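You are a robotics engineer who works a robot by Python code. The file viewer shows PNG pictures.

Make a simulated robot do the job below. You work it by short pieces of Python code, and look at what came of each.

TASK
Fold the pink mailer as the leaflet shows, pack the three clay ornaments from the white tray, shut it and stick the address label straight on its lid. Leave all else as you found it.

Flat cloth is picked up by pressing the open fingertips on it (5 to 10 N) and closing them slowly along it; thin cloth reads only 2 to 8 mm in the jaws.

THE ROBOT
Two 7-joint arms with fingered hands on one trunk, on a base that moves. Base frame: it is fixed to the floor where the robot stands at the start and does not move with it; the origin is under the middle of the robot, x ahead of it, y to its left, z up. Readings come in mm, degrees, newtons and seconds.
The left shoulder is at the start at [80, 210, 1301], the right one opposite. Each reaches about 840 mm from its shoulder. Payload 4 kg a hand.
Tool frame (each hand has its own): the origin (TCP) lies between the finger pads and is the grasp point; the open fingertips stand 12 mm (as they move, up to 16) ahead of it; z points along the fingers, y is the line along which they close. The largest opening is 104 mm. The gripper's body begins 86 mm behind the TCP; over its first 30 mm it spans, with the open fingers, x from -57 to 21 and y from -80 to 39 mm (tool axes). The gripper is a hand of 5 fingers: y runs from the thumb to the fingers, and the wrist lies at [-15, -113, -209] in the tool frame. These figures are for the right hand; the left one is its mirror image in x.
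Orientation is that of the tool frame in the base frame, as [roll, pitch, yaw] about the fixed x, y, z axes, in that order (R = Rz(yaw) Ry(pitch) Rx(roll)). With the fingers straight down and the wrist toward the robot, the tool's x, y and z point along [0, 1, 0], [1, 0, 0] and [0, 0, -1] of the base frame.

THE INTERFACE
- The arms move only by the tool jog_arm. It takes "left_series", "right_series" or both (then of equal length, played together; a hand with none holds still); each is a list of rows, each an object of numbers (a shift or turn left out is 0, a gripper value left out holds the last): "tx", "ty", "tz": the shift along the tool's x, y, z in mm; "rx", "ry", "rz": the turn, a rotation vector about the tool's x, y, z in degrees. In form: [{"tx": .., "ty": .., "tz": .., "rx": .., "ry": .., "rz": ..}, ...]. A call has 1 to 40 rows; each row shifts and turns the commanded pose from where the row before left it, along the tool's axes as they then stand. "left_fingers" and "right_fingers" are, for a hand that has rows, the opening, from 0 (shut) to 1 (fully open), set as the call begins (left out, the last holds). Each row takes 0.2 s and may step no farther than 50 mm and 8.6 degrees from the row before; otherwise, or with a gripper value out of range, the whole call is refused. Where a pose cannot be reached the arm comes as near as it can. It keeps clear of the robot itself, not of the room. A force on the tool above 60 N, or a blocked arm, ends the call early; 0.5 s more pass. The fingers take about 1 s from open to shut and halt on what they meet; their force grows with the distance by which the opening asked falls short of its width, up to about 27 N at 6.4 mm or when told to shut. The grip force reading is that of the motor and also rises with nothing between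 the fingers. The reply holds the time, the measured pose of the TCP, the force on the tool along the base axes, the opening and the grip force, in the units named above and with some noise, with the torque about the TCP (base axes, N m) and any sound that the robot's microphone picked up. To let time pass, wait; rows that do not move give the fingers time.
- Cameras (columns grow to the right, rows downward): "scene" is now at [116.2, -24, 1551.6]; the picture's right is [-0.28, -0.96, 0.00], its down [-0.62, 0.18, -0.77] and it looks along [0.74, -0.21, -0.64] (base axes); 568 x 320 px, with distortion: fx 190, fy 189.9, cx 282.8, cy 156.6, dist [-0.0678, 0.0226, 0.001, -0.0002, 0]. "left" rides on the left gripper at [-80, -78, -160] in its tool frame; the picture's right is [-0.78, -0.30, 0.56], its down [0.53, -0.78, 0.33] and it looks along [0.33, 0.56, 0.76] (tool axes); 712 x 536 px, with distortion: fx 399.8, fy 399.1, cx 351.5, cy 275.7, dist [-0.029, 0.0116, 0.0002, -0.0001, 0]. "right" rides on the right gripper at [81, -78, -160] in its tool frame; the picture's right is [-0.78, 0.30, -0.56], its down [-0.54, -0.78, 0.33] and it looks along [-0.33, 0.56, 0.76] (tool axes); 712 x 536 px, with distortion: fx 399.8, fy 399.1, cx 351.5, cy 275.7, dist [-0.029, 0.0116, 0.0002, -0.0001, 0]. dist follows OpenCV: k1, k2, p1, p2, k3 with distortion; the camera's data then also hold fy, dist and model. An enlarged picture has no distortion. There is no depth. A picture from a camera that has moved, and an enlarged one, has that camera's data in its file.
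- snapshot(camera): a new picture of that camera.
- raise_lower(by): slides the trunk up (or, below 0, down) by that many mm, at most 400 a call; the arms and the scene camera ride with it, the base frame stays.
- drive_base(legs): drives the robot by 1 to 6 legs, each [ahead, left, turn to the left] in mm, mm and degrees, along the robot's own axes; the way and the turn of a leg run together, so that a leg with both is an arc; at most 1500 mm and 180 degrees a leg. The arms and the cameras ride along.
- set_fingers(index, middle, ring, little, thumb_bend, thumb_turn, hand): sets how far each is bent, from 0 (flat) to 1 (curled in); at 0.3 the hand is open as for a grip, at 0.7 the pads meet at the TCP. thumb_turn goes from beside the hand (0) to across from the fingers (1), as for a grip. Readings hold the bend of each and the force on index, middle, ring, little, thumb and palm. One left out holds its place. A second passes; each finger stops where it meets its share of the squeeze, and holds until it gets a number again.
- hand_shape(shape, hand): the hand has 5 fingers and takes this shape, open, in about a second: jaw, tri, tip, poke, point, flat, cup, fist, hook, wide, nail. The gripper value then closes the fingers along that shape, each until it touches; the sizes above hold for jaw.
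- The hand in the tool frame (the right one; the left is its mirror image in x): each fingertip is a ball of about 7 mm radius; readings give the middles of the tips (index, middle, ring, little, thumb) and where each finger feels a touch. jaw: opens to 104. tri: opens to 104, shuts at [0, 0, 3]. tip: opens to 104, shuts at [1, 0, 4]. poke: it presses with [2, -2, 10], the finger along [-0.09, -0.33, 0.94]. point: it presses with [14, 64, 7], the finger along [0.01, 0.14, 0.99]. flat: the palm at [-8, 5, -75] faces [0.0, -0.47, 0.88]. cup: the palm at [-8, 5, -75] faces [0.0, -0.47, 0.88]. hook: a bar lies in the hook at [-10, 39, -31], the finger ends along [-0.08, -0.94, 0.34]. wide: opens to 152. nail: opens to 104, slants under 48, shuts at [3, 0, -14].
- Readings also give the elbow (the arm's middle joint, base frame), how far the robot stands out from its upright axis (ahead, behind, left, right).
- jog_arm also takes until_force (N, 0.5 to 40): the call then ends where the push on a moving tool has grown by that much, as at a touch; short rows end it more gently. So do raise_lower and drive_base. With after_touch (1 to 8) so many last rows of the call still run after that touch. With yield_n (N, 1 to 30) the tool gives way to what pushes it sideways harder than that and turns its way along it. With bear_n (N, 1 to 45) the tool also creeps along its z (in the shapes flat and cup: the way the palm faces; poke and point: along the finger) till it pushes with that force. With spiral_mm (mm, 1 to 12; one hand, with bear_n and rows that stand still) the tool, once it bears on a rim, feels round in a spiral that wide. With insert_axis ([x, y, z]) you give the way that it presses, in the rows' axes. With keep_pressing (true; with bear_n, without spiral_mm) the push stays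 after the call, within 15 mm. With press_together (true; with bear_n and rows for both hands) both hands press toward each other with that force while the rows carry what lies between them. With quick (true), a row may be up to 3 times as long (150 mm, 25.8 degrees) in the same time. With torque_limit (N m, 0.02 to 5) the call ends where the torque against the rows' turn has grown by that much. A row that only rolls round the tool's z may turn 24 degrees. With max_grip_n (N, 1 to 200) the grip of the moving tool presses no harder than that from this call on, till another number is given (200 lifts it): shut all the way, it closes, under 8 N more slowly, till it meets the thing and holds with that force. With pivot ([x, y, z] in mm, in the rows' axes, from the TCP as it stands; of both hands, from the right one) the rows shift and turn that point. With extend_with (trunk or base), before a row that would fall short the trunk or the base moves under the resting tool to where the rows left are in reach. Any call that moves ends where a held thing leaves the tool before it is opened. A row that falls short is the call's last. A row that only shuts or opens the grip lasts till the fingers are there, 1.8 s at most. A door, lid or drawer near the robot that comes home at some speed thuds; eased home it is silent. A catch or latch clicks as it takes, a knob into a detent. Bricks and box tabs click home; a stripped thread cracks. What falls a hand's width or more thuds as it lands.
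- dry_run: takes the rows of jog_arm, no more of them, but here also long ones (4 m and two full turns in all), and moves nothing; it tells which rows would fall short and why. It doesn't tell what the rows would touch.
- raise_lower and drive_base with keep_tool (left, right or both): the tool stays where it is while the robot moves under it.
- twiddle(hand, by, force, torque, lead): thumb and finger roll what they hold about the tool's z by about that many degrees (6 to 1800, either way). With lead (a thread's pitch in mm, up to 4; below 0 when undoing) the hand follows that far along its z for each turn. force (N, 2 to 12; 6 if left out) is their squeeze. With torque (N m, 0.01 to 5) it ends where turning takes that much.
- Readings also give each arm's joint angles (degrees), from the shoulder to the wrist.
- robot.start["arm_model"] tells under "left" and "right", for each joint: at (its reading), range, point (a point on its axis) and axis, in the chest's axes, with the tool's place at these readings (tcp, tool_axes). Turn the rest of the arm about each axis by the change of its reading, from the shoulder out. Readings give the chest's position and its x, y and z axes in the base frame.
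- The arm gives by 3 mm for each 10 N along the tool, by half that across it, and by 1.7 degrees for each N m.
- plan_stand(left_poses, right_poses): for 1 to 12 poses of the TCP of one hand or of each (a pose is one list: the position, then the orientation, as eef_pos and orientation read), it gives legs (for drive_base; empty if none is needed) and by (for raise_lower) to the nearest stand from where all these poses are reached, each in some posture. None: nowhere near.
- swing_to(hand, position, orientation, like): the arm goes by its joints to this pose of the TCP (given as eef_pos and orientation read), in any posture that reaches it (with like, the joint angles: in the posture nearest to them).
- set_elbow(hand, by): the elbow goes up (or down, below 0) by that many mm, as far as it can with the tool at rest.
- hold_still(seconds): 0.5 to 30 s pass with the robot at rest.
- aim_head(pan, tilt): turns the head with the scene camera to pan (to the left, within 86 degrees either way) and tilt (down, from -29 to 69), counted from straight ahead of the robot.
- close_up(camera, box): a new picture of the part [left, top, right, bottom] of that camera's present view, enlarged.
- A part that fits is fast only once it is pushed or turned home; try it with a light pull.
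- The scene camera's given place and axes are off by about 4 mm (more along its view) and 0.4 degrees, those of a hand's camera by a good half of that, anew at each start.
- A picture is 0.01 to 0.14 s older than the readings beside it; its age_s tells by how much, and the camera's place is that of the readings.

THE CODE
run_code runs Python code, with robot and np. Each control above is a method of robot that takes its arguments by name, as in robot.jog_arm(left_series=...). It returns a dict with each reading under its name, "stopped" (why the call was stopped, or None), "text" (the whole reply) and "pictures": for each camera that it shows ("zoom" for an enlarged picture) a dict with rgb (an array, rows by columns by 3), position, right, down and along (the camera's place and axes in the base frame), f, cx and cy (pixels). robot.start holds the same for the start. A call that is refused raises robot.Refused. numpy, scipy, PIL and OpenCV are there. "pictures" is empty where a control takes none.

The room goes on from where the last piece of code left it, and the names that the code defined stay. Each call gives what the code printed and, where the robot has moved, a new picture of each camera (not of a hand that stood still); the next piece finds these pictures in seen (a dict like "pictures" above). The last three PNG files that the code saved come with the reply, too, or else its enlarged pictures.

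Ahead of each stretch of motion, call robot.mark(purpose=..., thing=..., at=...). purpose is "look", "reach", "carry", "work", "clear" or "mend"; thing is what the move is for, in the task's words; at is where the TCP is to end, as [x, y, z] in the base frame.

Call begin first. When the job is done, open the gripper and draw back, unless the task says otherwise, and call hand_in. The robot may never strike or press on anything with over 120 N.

Request:
begin()

```text
The code runs in /workdir/runs/start0.
t: 0.0
left_eef_pos: [535.2, 155.1, 1034.2]
left_orientation: [-179.9, 0.0, 90.0]
left_wrist_force: [-0.7, -0.3, 0.1]
left_ft_torque: [-0.03, -0.03, 0.03]
left_width: 103.5
left_finger_force: 0.1
left_shape: jaw
left_bend: [0.3, 0.3, 0.3, 0.3, 0.3, 0.97]
left_finger forces: [0.1, 0.1, 0.1, 0.1, 0.0, 0.0]
left_fingertips: [[-6.6, 58.0, 2.1], [11.3, 58.6, 4.4], [27.1, 60.4, 0.4], [43.3, 57.0, -19.1], [0.4, -58.8, 2.0]]
left_joint angles: [-4.2, 29.5, -3.0, 102.0, -2.9, -94.7, 6.1]
left_elbow: [209.0, 199.9, 1029.9]
right_eef_pos: [380.4, -263.1, 1058.8]
right_orientation: [-179.9, -0.1, 90.0]
right_wrist_force: [0.0, 0.3, 0.2]
right_ft_torque: [0.02, -0.03, 0.04]
right_width: 103.7
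right_finger_force: 0.1
right_shape: jaw
right_bend: [0.3, 0.3, 0.3, 0.3, 0.3, 0.97]
right_finger forces: [0.0, 0.1, 0.1, 0.0, 0.1, 0.0]
right_fingertips: [[5.9, 58.3, 2.8], [-11.1, 59.4, 4.4], [-27.5, 59.0, -0.2], [-42.8, 56.8, -17.7], [0.0, -59.2, 2.1]]
right_joint angles: [-9.6, 16.3, 32.6, 133.6, 6.4, -113.2, -20.3]
right_elbow: [148.8, -186.7, 1009.6]
trunk travel left (down, up): [-676.0, 164.0]
robot x, y, heading: [3.4, -5.4, 0.0]
stands out: [611.0, 270.0, 279.0, 326.0]
chest position: [2.7, -0.2, 1300.5]
chest axes: [[1.0, 0.0, -0.0022], [0.0, 1.0, 0.0002], [0.0022, -0.0002, 1.0]]
head pan, tilt: [-16.0, 39.7]
at 0 s; pictures: scene, right, left
```

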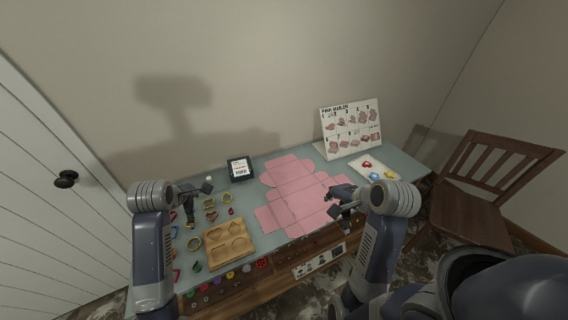

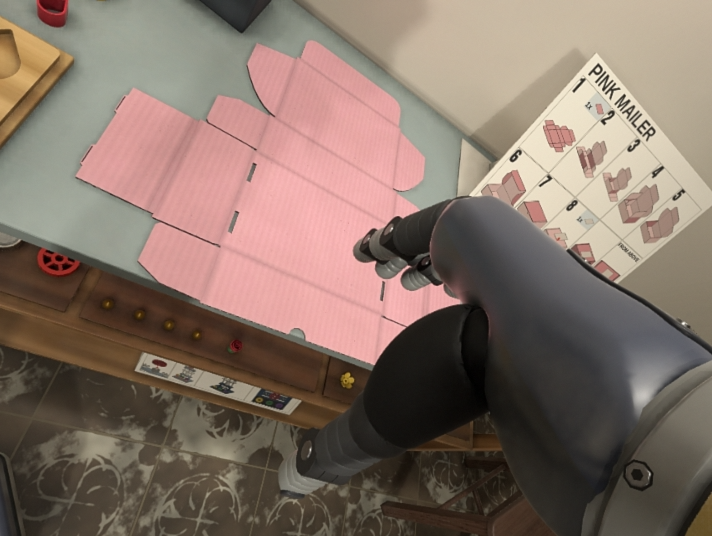

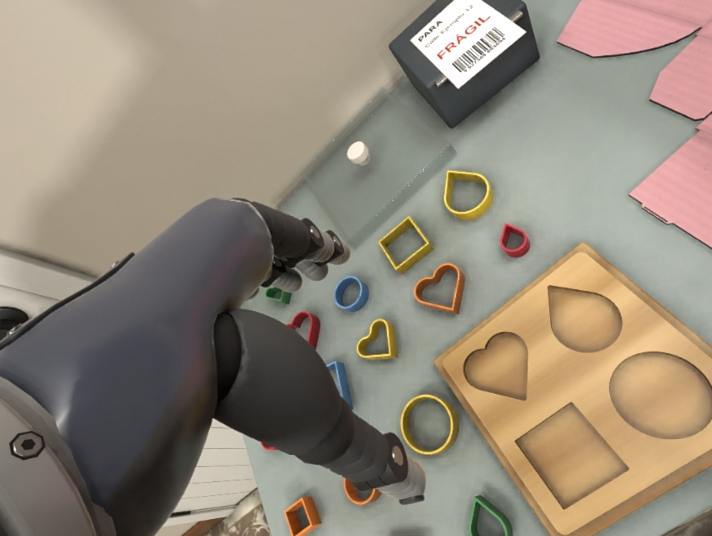

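```python
from PIL import Image
import cv2
def save(p,name,scale=1):
    im=Image.fromarray(np.asarray(p['rgb'] if isinstance(p,dict) else p).astype(np.uint8))
    if scale!=1: im=im.resize((int(im.width*scale),int(im.height*scale)),Image.LANCZOS)
    im.save(name)
r=robot.close_up(camera='scene',box=[312,92,392,168]); z1=r['pictures']['zoom']; save(z1,'a.png')
print({k:v for k,v in z1.items() if k!='rgb'}, z1['rgb'].shape)
r=robot.close_up(camera='right',box=[470,45,712,290]); z2=r['pictures']['zoom']; save(z2,'b.png')
r=robot.close_up(camera='scene',box=[220,135,410,250]); z3=r['pictures']['zoom']; save(z3,'c.png')
print(robot.start.keys())
print(robot.start['arm_model'])
```

```text
{'position': array([ 116.2,  -24. , 1551.6]), 'right': array([-2.756e-01, -9.613e-01,  4.000e-04]), 'down': array([-0.6158,  0.1762, -0.768 ]), 'along': array([ 0.7382, -0.2119, -0.6405]), 'f': 775.2, 'cx': -5.0, 'cy': 271.7, 'age_s': 0.037} (319, 568, 3)
dict_keys(['stopped', 'text', 't', 'left_eef_pos', 'left_orientation', 'left_wrist_force', 'left_ft_torque', 'left_width', 'left_finger_force', 'left_shape', 'left_bend', 'left_finger forces', 'left_fingertips', 'left_joint angles', 'left_elbow', 'right_eef_pos', 'right_orientation', 'right_wrist_force', 'right_ft_torque', 'right_width', 'right_finger_force', 'right_shape', 'right_bend', 'right_finger forces', 'right_fingertips', 'right_joint angles', 'right_elbow', 'trunk travel left (down, up)', 'robot x, y, heading', 'stands out', 'chest position', 'chest axes', 'head pan, tilt', 'pictures', 'arm_model'])
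{'left': {'at': [-4.16, 29.53, -3.02, 102.04, -2.9, -94.72, 6.08], 'range': [[-107.0, 107.0], [-66.0, 124.0], [-147.0, 147.0], [2.0, 147.0], [-164.0, 164.0], [-115.0, 115.0], [-172.0, 172.0]], 'point': [[77.0, 210.2, 70.2], [77.2, 210.2, 0.2], [121.6, 207.0, -78.0], [208.0, 201.8, -270.4], [265.8, 192.8, -191.6], [416.7, 171.3, -56.1], [459.0, 171.3, -111.8]], 'axis': [[-0.0022, 0.0002, 1.0], [-0.0725, -0.9974, 0.0], [-0.4935, 0.0359, 0.869], [-0.1181, -0.9927, -0.0261], [-0.7398, 0.1055, -0.6645], [-0.0844, -0.9944, -0.0638], [-0.6044, 0.0002, 0.7967]], 'slides': [False, False, False, False, False, False, False], 'tcp': [530.8, 156.3, -264.9], 'tool_axes': [[0.0001, 1.0, -0.0002], [1.0, -0.0001, 0.0033], [0.0033, -0.0002, -1.0]]}, 'right': {'at': [-9.61, 16.31, 32.6, 133.62, 6.41, -113.18, -20.26], 'range': [[-107.0, 107.0], [-66.0, 124.0], [-147.0, 147.0], [2.0, 147.0], [-164.0, 164.0], [-115.0, 115.0], [-172.0, 172.0]], 'point': [[77.0, -209.8, 70.3], [77.2, -209.8, 0.3], [102.3, -205.6, -86.0], [143.1, -187.8, -292.2], [170.0, -213.7, -201.5], [261.7, -278.8, -31.3], [304.0, -278.7, -87.1]], 'axis': [[0.0022, -0.0002, -1.0], [0.1669, -0.986, 0.0005], [0.279, 0.0467, -0.9592], [-0.3689, -0.917, -0.1519], [0.4495, -0.319, 0.8344], [-0.2758, -0.938, -0.2101], [0.6041, 0.0009, -0.7969]], 'slides': [False, False, False, False, False, False, False], 'tcp': [375.8, -263.5, -240.2], 'tool_axes': [[-0.0002, 1.0, 0.001], [1.0, 0.0002, 0.0029], [0.0029, 0.001, -1.0]]}}
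at 0 s; pictures: a.png, b.png, c.png
```

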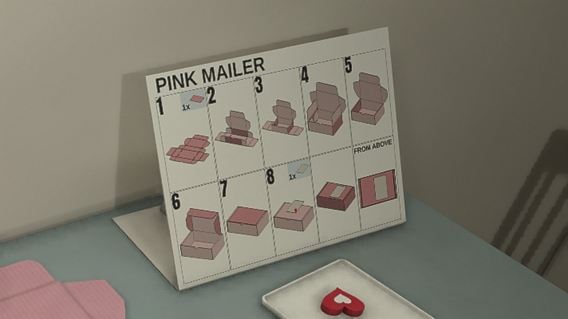

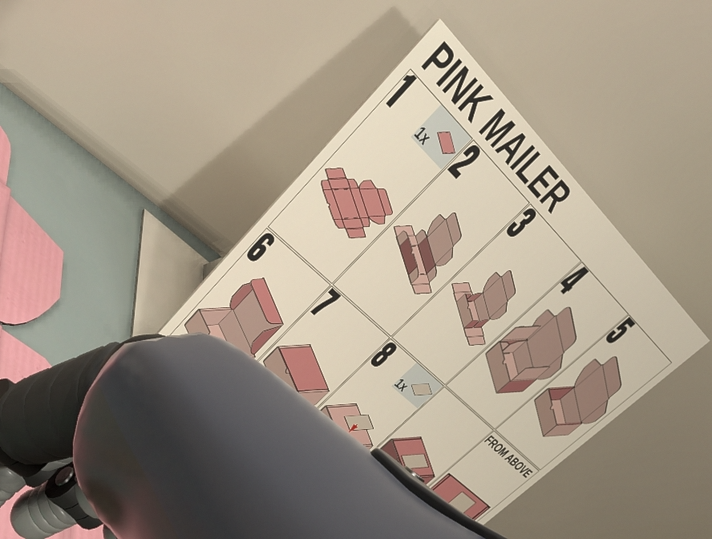

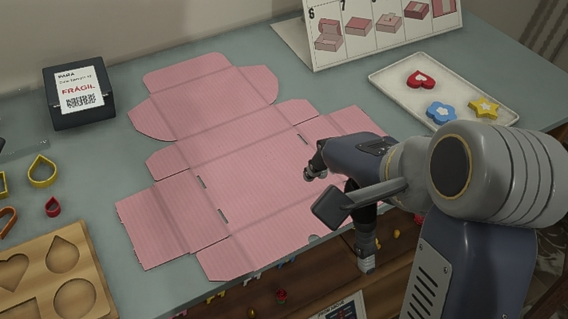

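```python
def rot_save(p,name,ang):
    im=Image.fromarray(p['rgb'].astype(np.uint8)); im=im.rotate(ang,Image.BICUBIC,expand=True); im=im.resize((int(im.width*1.4),int(im.height*1.4)),Image.LANCZOS); im.save(name)
r=robot.close_up(camera='right',box=[530,105,650,195]); rot_save(r['pictures']['zoom'],'a.png',50)
r=robot.close_up(camera='right',box=[585,155,705,250]); rot_save(r['pictures']['zoom'],'b.png',50)
r=robot.close_up(camera='right',box=[478,160,618,265]); rot_save(r['pictures']['zoom'],'c.png',50)
```

```text
at 0 s; pictures: a.png, b.png, c.png
```

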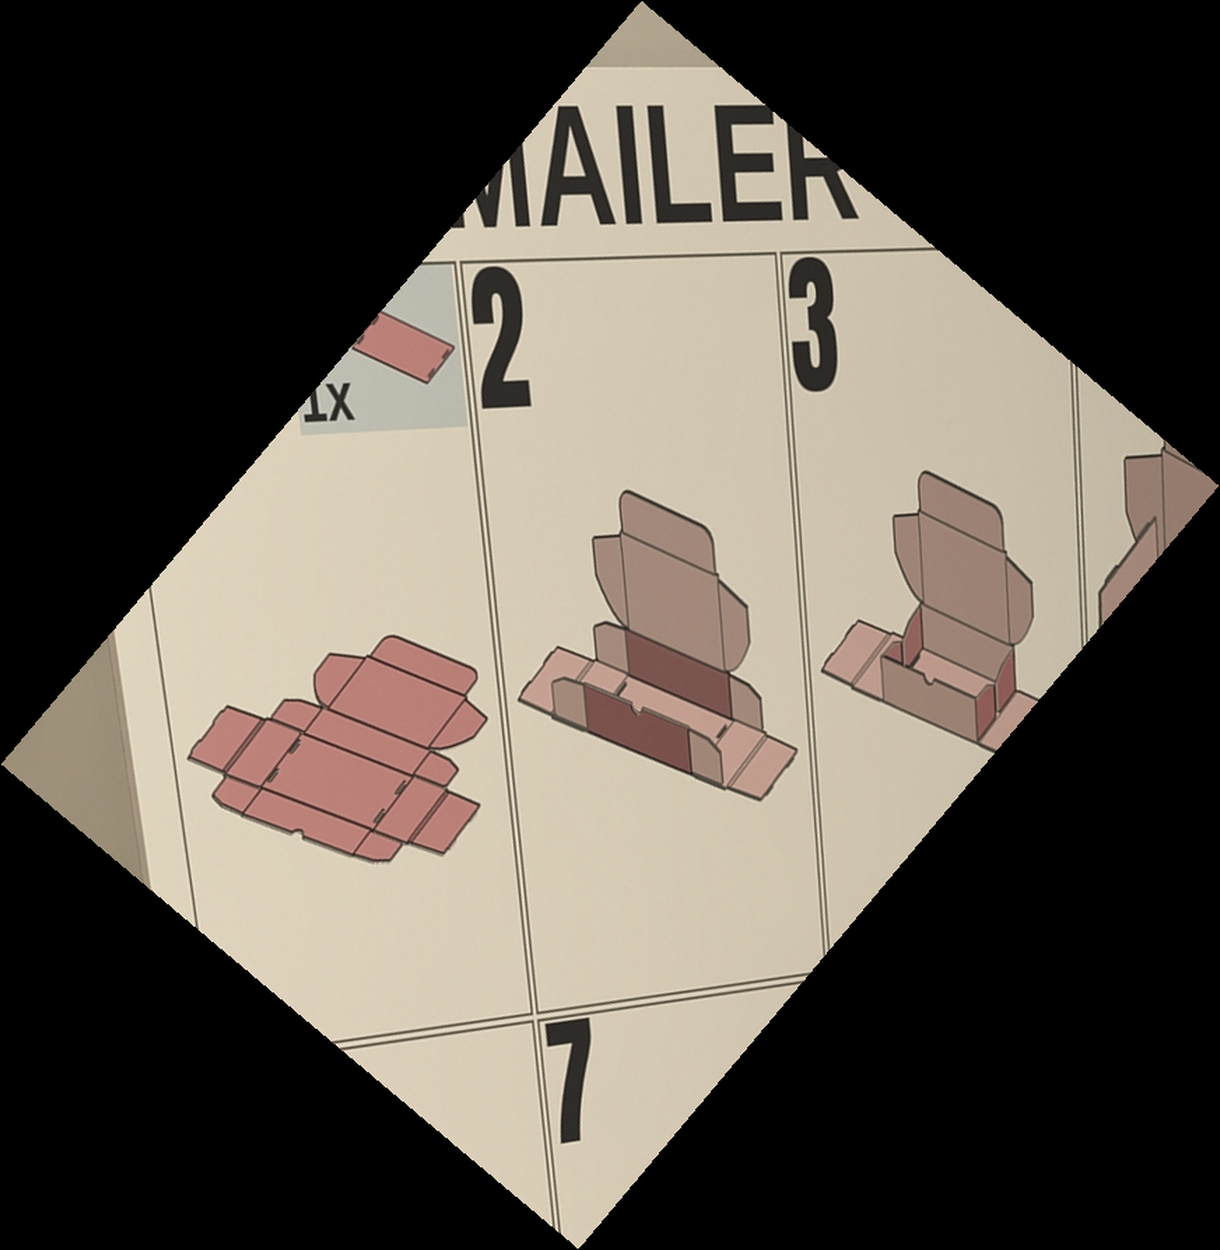

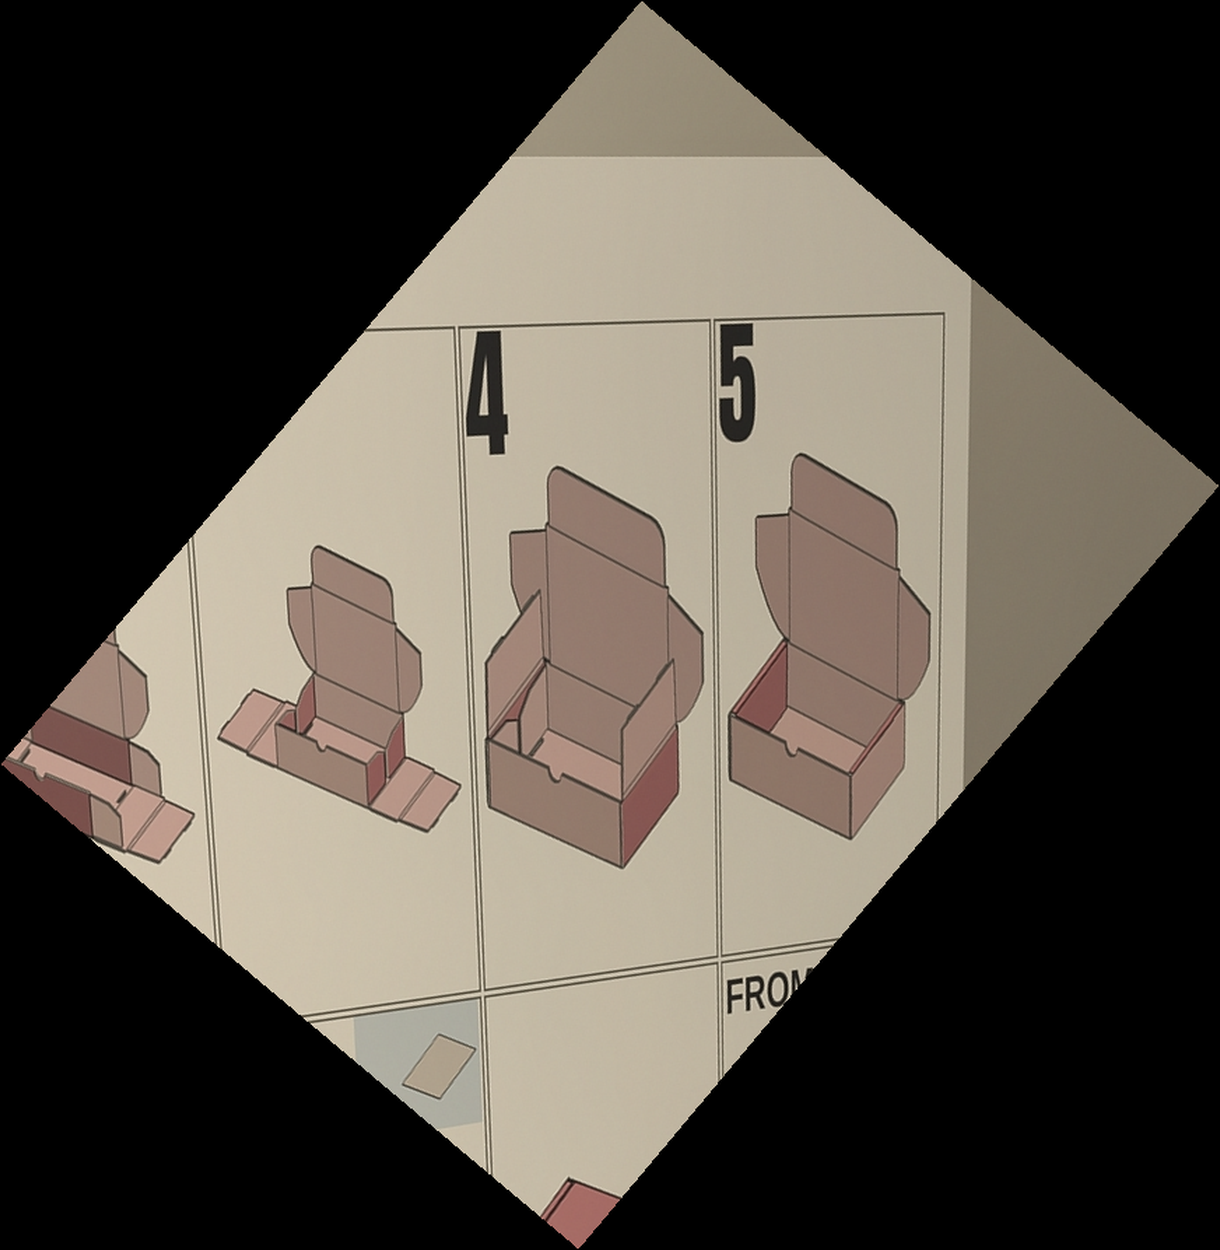

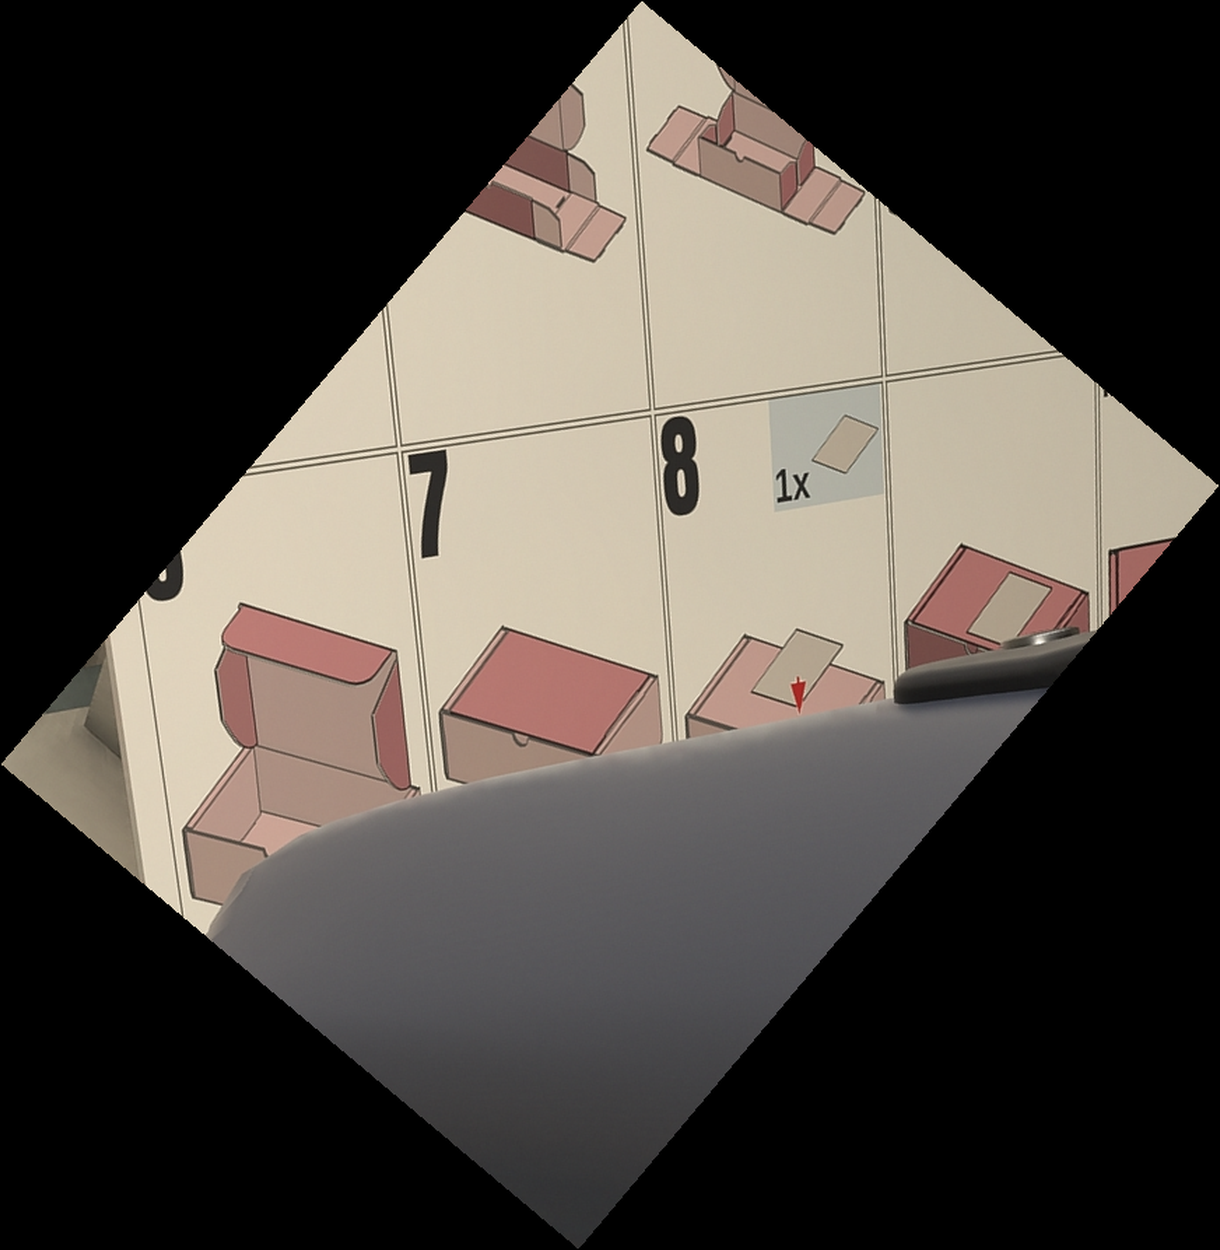

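```python
r=robot.close_up(camera='scene',box=[318,128,358,162]); save(r['pictures']['zoom'],'a.png',2)
r=robot.close_up(camera='scene',box=[346,122,386,156]); save(r['pictures']['zoom'],'b.png',2)
r=robot.close_up(camera='scene',box=[318,100,384,138]); save(r['pictures']['zoom'],'c.png',2)
```

```text
at 0 s; pictures: a.png, b.png, c.png
```

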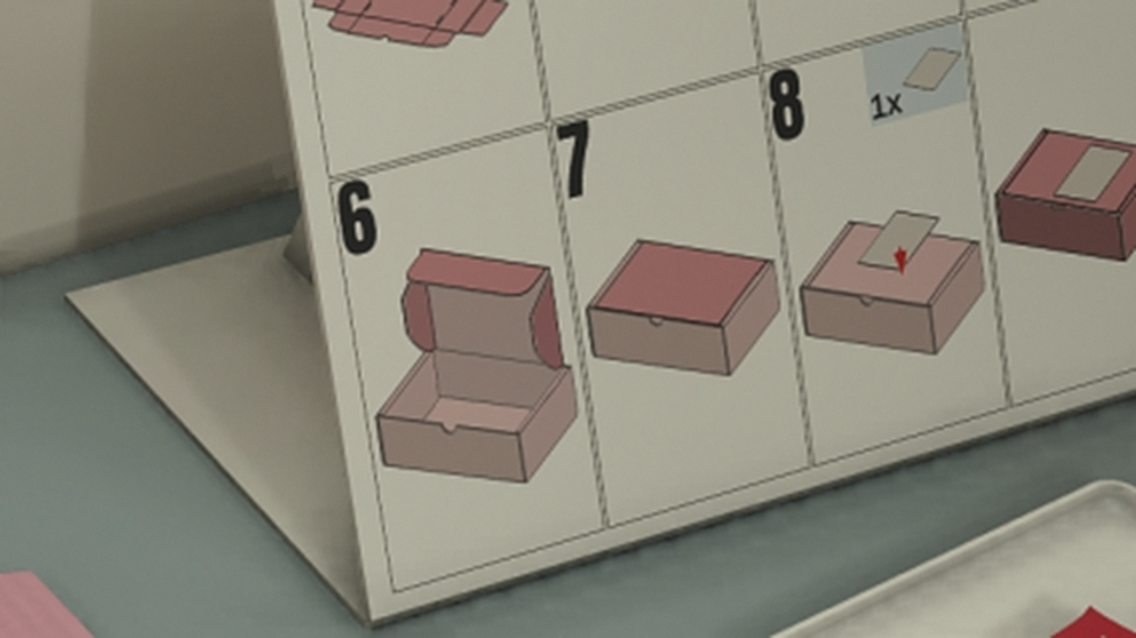

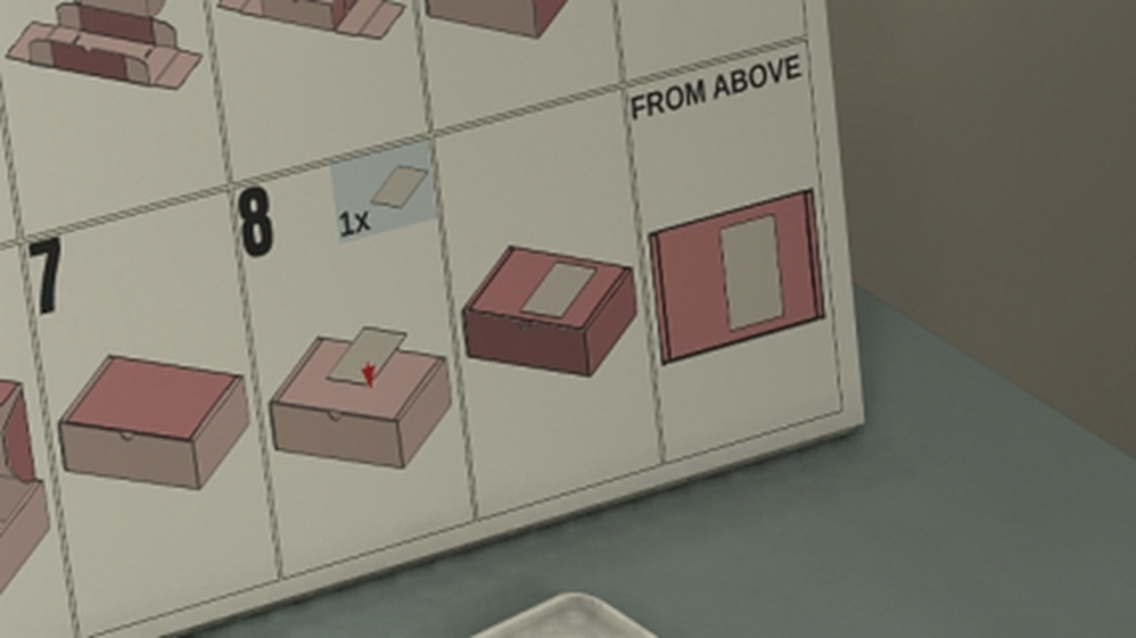

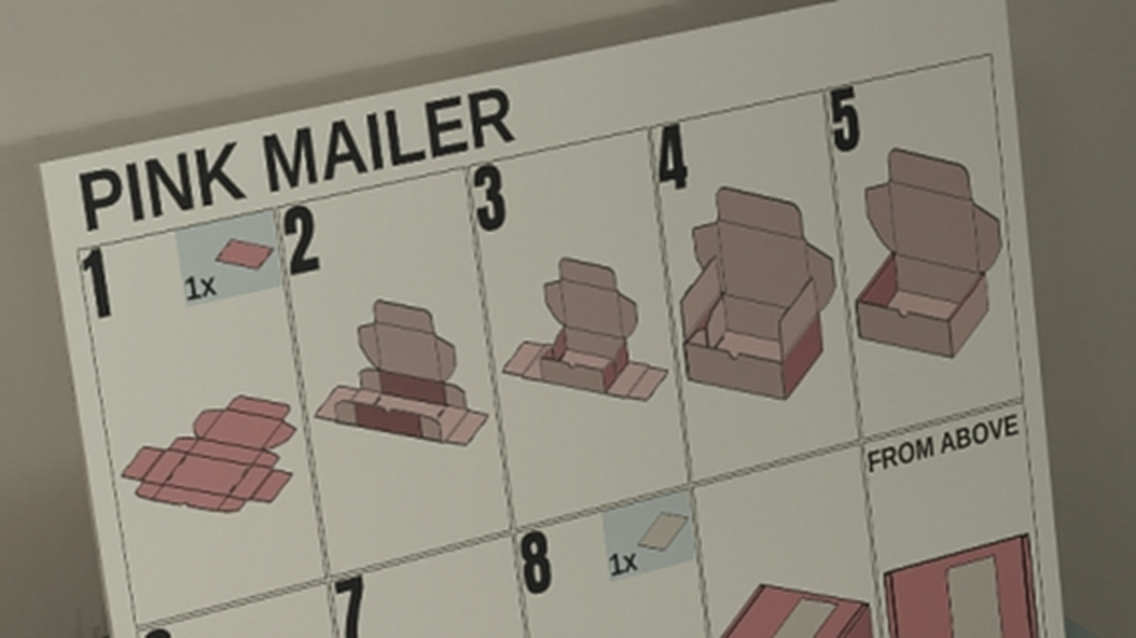

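```python
S0=robot.start['pictures']
for k,p in S0.items(): print(k,{a:b for a,b in p.items() if a!='rgb'})
def cam(p):
    Rm=np.array([p['right'],p['down'],p['along']],float)
    U,_,Vt=np.linalg.svd(Rm); Rm=U@Vt
    K=np.array([[p['f'],0,p['cx']],[0,p.get('fy',p['f']),p['cy']],[0,0,1]],float)
    d=np.array(p.get('dist',[0,0,0,0,0]),float)
    return Rm,np.array(p['position'],float),K,d
def ray(p,uv):
    Rm,c,K,d=cam(p)
    n=cv2.undistortPointsIter(np.array(uv,float).reshape(1,1,2),K,d,None,None,(3,50,1e-9)).ravel()
    v=Rm.T@np.array([n[0],n[1],1]); return c,v/np.linalg.norm(v)
def onz(p,uv,z):
    c,v=ray(p,uv); return c+v*(z-c[2])/v[2]
def onplane(p,uv,p0,n):
    c,v=ray(p,uv); n=np.array(n,float); return c+v*((np.array(p0)-c)@n)/(v@n)
def proj(p,P):
    Rm,c,K,d=cam(p); P=np.array(P,float).reshape(-1,3)
    Q=(P-c)@Rm.T
    uv,_=cv2.projectPoints(Q,np.zeros(3),np.zeros(3),K,d); return uv.reshape(-1,2)
def tri(obs):
    A=np.zeros((3,3));b=np.zeros(3);rs=[]
    for p,uv in obs:
        c,v=ray(p,uv);M=np.eye(3)-np.outer(v,v);A+=M;b+=M@c;rs.append((c,M))
    X=np.linalg.solve(A,b); return X,[round(float(np.linalg.norm(M@(X-c))),1) for c,M in rs]
np.set_printoptions(precision=1,suppress=True)
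zr1=robot.close_up(camera='right',box=[60,20,440,390])['pictures']['zoom']; save(zr1,'a.png',2)
zs1=robot.close_up(camera='scene',box=[245,145,365,245])['pictures']['zoom']; save(zs1,'b.png',2)
zl1=robot.close_up(camera='left',box=[380,0,712,250])['pictures']['zoom']; save(zl1,'c.png',1.5)
```

```text
scene {'position': array([ 116.2,  -24. , 1551.6]), 'right': array([-2.756e-01, -9.613e-01,  4.000e-04]), 'down': array([-0.6158,  0.1762, -0.768 ]), 'along': array([ 0.7382, -0.2119, -0.6405]), 'f': 190.0, 'cx': 282.8, 'cy': 156.6, 'fy': 189.9, 'dist': array([-0.0678,  0.0226,  0.001 , -0.0002,  0.    ]), 'model': 'radial', 'age_s': 0.037}
right {'position': array([ 302.8, -183.3, 1218.6]), 'right': array([ 0.2959, -0.7766,  0.5562]), 'down': array([-0.7776, -0.534 , -0.3319]), 'along': array([ 0.5548, -0.3343, -0.7619]), 'f': 399.8, 'cx': 351.5, 'cy': 275.7, 'fy': 399.1, 'dist': array([-0.029 ,  0.0116,  0.0002, -0.0001,  0.    ]), 'model': 'radial', 'age_s': 0.029}
left {'position': array([ 457.3,   75.3, 1193.5]), 'right': array([-0.2965, -0.7755, -0.5574]), 'down': array([-0.7774,  0.535 , -0.331 ]), 'along': array([ 0.5549,  0.3352, -0.7614]), 'f': 399.8, 'cx': 351.5, 'cy': 275.7, 'fy': 399.1, 'dist': array([-0.029 ,  0.0116,  0.0002, -0.0001,  0.    ]), 'model': 'radial', 'age_s': 0.045}
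at 0 s; pictures: a.png, b.png, c.png
```

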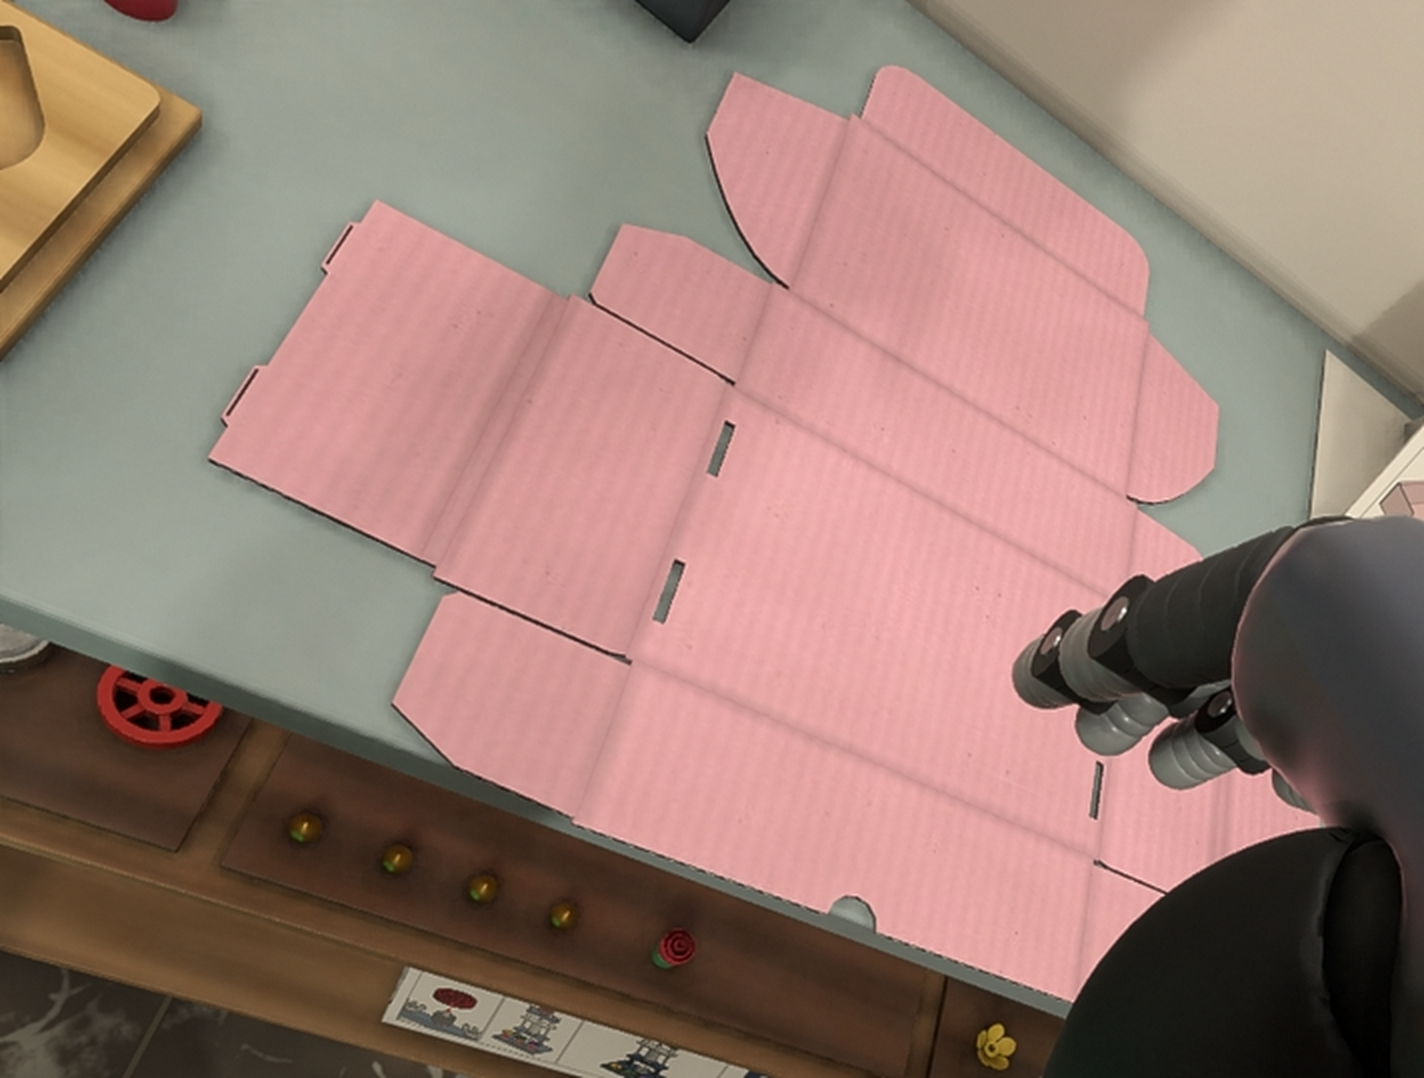

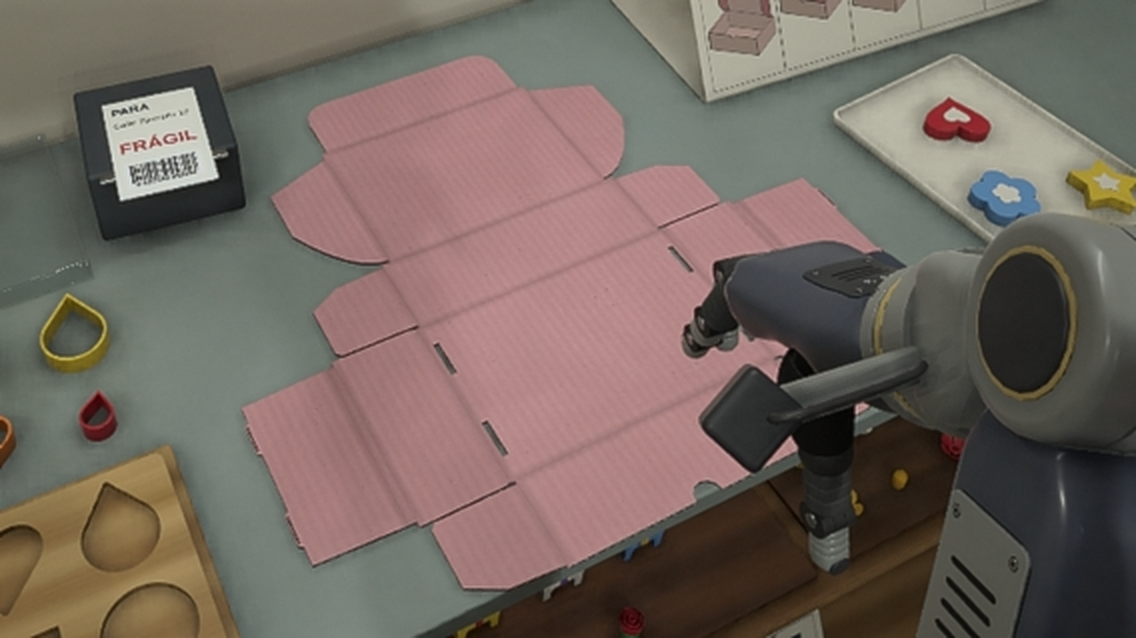

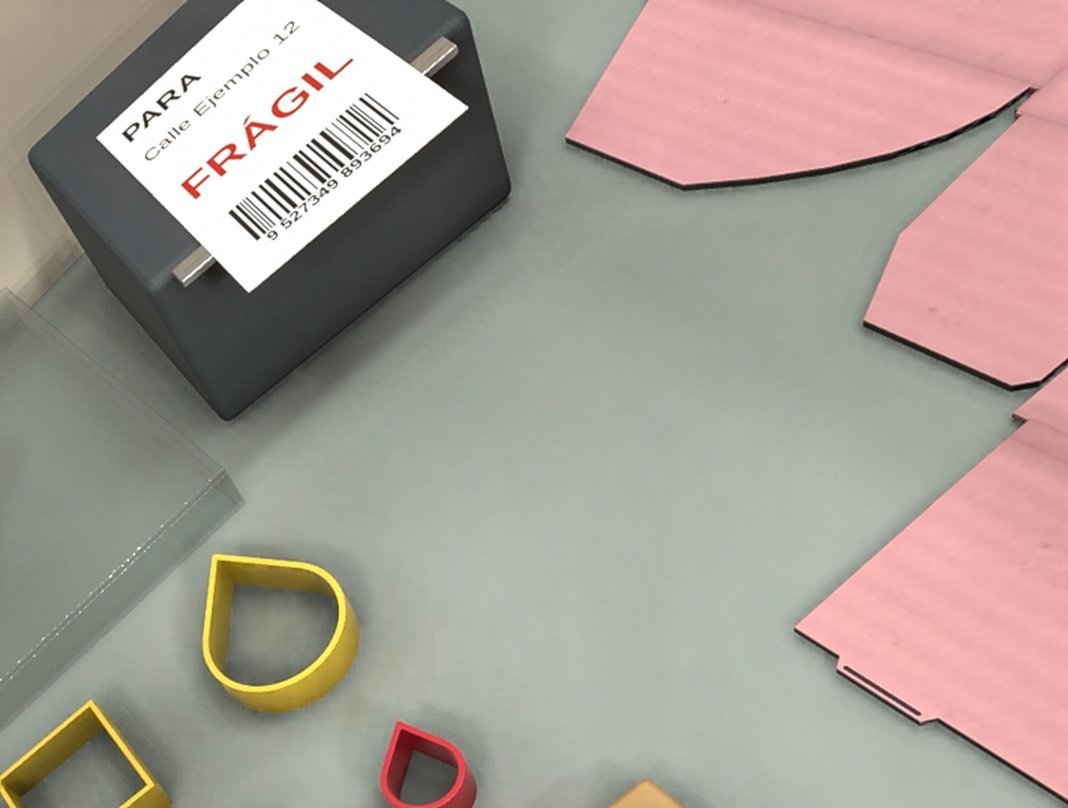

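```python
def u(p,s): return ((p[0]+.5)/s-.5,(p[1]+.5)/s-.5)
for n,a,b,c in [('inner far corner',(377,200),(243,408),(795,629)),('wing corner',(735,72),(272,197),(566,139)),('wing 2',(706,135),(291,235),(684,185)),('ear',(623,224),(313,314),(864,322)),('disp',(692,42),(245,206),(511,192))]:
    print(n,tri([(zr1,u(a,2)),(zs1,u(b,2)),(zl1,u(c,1.5))]),tri([(zr1,u(a,2)),(zl1,u(c,1.5))]))
print(tri([(zr1,u((209,459),2)),(zs1,u((313,565),2))]))
```

```text
inner far corner (array([629. , -34.1, 827.8]), [1.1, 2.0, 1.7]) (array([629.2, -33. , 827.7]), [1.0, 1.0])
wing corner (array([828. , -91.5, 828.2]), [1.1, 2.0, 1.8]) (array([827.2, -90.4, 828.4]), [1.0, 1.0])
wing 2 (array([ 779.7, -100. ,  828.1]), [0.5, 1.8, 1.3]) (array([778.5, -99.7, 828.1]), [0.4, 0.4])
ear (array([ 698.4, -100. ,  827.6]), [1.2, 1.4, 1.1]) (array([698.5, -99.2, 827.9]), [0.9, 0.9])
disp (array([824.2, -68.8, 828. ]), [0.8, 1.1, 1.5]) (array([823.6, -68.3, 828.1]), [1.1, 1.1])
(array([498.3, -59.7, 833.3]), [0.6, 0.6])
at 0 s; pictures: none, as the robot has not moved
```

```python
def ortho(p,z,x0,x1,y0,y1,s=2,grid=50,origin=None,ang=0):
    # picture: up=+x, right=-y
    xs=np.arange(x1,x0,-1/s); ys=np.arange(y1,y0,-1/s)
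    X,Y=np.meshgrid(xs,ys,indexing='ij')
    if origin is not None:
        c,sn=np.cos(np.radians(ang)),np.sin(np.radians(ang)); X,Y=origin[0]+c*X-sn*Y, origin[1]+sn*X+c*Y
    P=np.stack([X,Y,np.full_like(X,z)],-1).reshape(-1,3)
    Rm,c,K,d=cam(p);Q=(P-c)@Rm.T; a=Q[:,0]/Q[:,2];b=Q[:,1]/Q[:,2];r2=a*a+b*b
    k=1+d[0]*r2+d[1]*r2*r2
    a2=a*k+2*d[2]*a*b+d[3]*(r2+2*a*a); b2=b*k+d[2]*(r2+2*b*b)+2*d[3]*a*b
    U=(K[0,0]*a2+K[0,2]);V=(K[1,1]*b2+K[1,2]);U[Q[:,2]<1]=-10
    im=cv2.remap(p['rgb'].astype(np.uint8),U.reshape(X.shape).astype(np.float32),V.reshape(X.shape).astype(np.float32),cv2.INTER_CUBIC)
    im=np.ascontiguousarray(im)
    if grid:
        ov=im.copy()
        for x in np.arange(np.ceil(x0/grid)*grid,x1,grid):
            r=int(round((x1-x)*s));cv2.line(ov,(0,r),(im.shape[1],r),(0,0,255),1);cv2.putText(im,str(int(x)),(2,r-2),0,.45,(255,255,0),1)
        for y in np.arange(np.ceil(y0/grid)*grid,y1,grid):
            r=int(round((y1-y)*s));cv2.line(ov,(r,0),(r,im.shape[0]),(0,0,255),1);cv2.putText(im,str(int(y)),(r+2,12),0,.45,(255,255,0),1)
        im=cv2.addWeighted(im,.75,ov,.25,0)
    return im
save(ortho(zr1,828.5,380,920,-600,0,2),'a.png')
zs2=robot.close_up(camera='scene',box=[170,130,440,290])['pictures']['zoom']
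save(ortho(zs2,828.5,330,1000,-950,250,1.2),'b.png')
save(ortho(zs1,828.5,380,920,-600,0,2),'c.png')
```

```text
at 0 s; pictures: a.png, b.png, c.png
```

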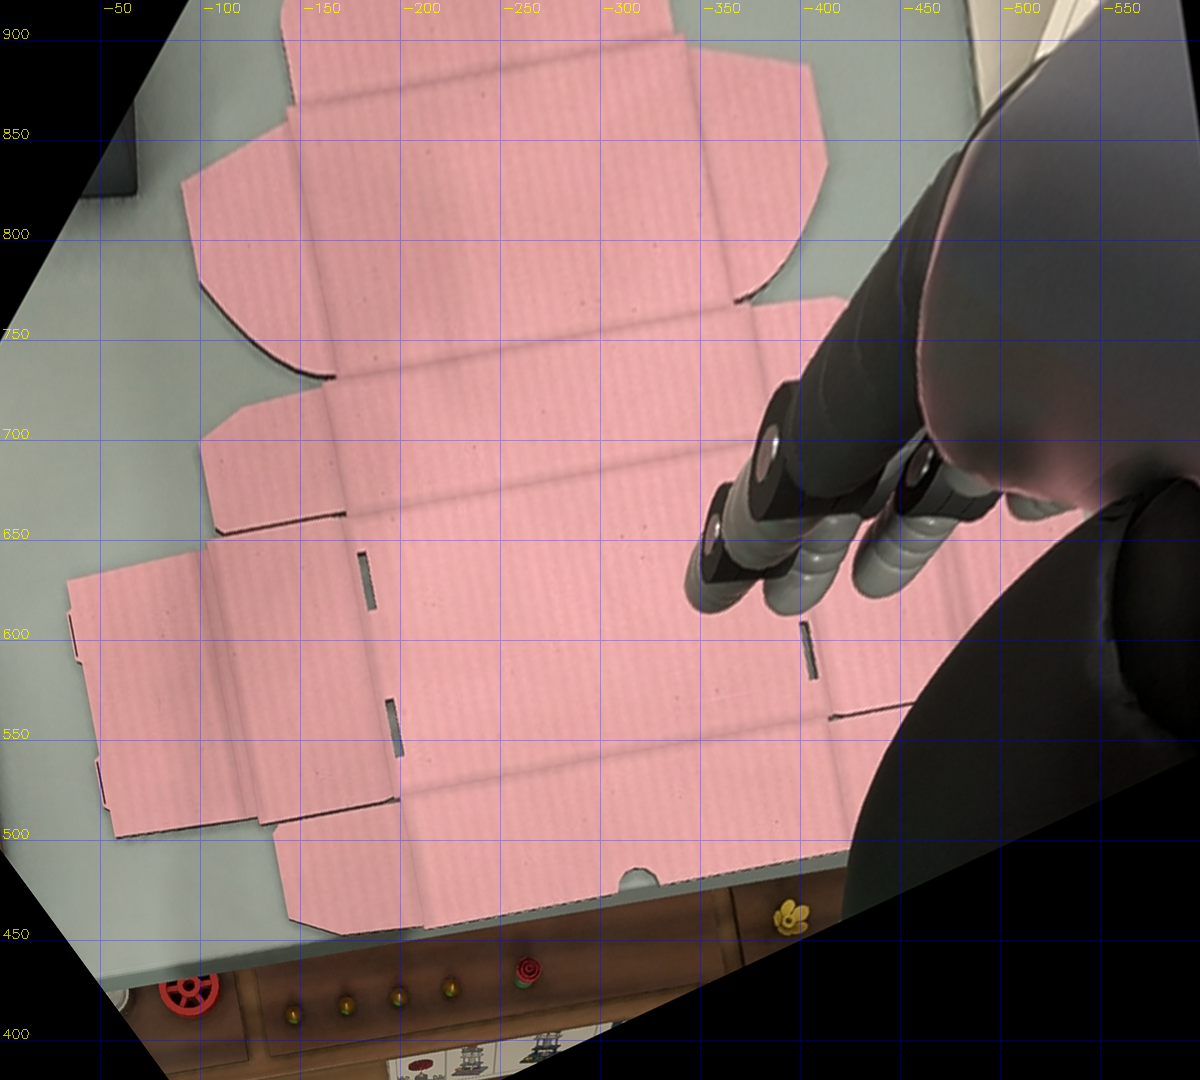

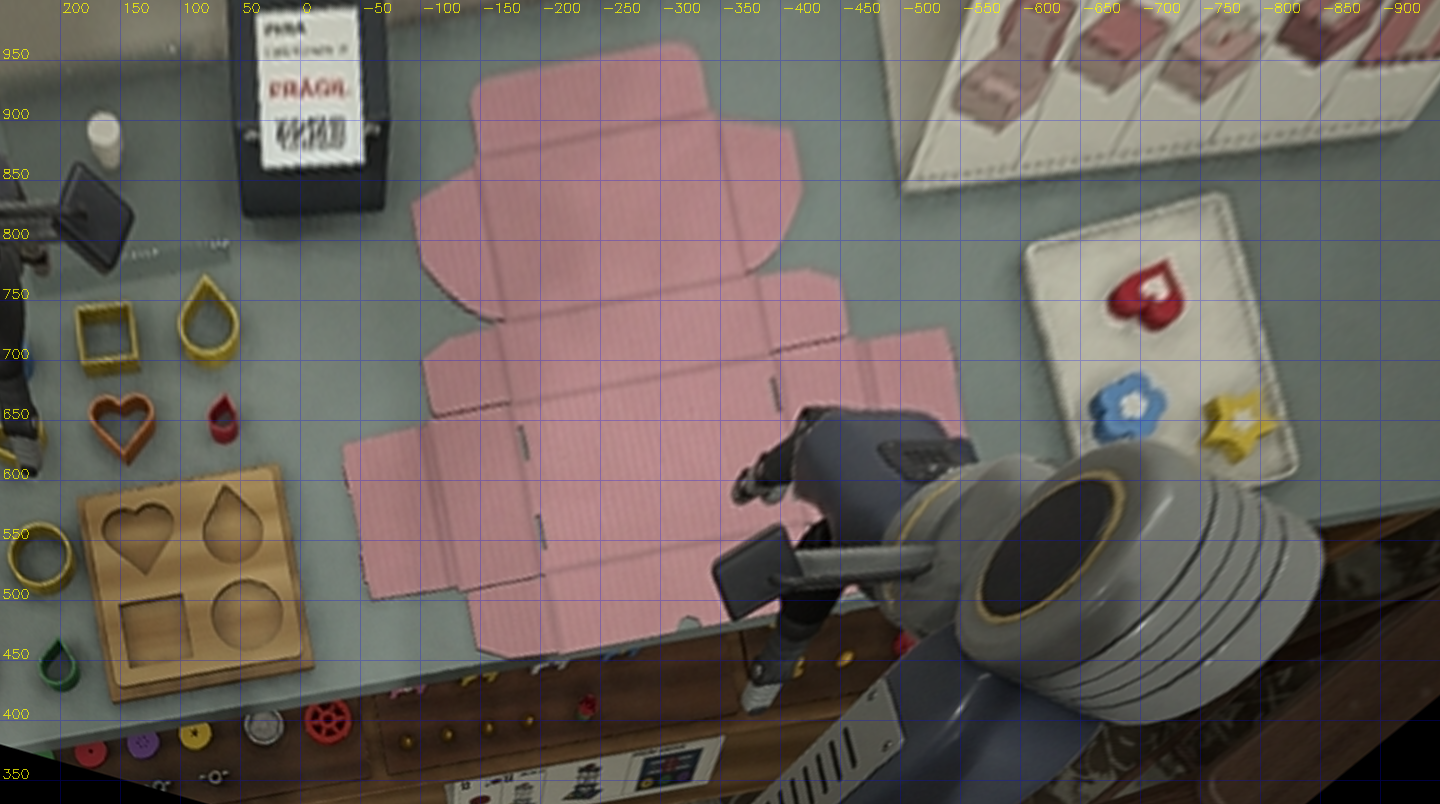

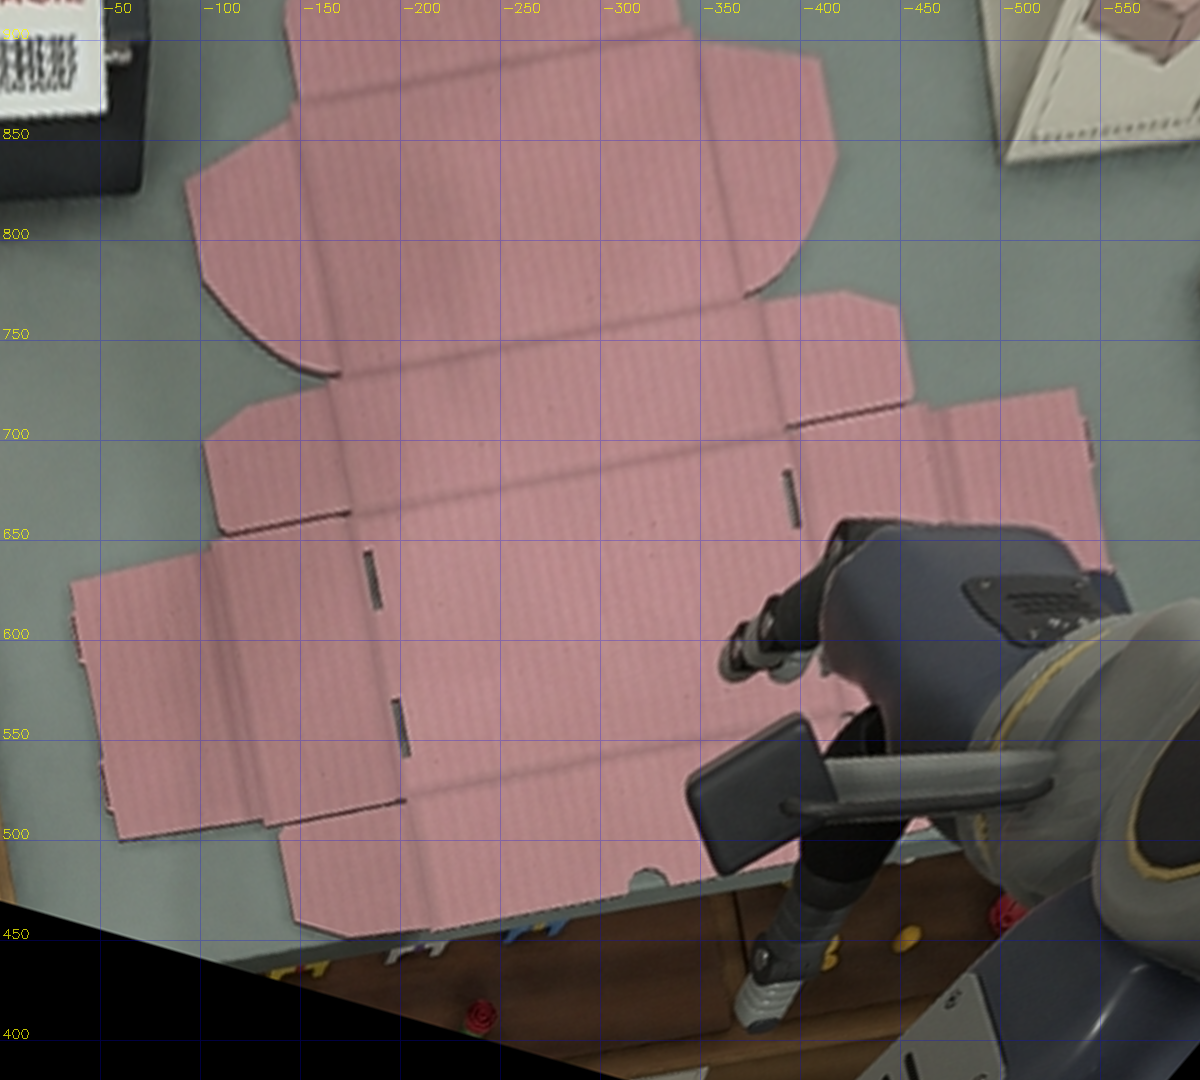

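```python
O=np.array([612.5,-293.]);ANG=10.6
save(ortho(zr1,828.5,-170,380,-290,290,2.2,grid=20,origin=O,ang=ANG),'a.png')
zr2=robot.close_up(camera='right',box=[60,70,260,230])['pictures']['zoom']; save(zr2,'b.png',1.7)
zs3=robot.close_up(camera='scene',box=[130,150,300,320])['pictures']['zoom']; save(zs3,'c.png',2)
```

```text
at 0 s; pictures: a.png, b.png, c.png
```

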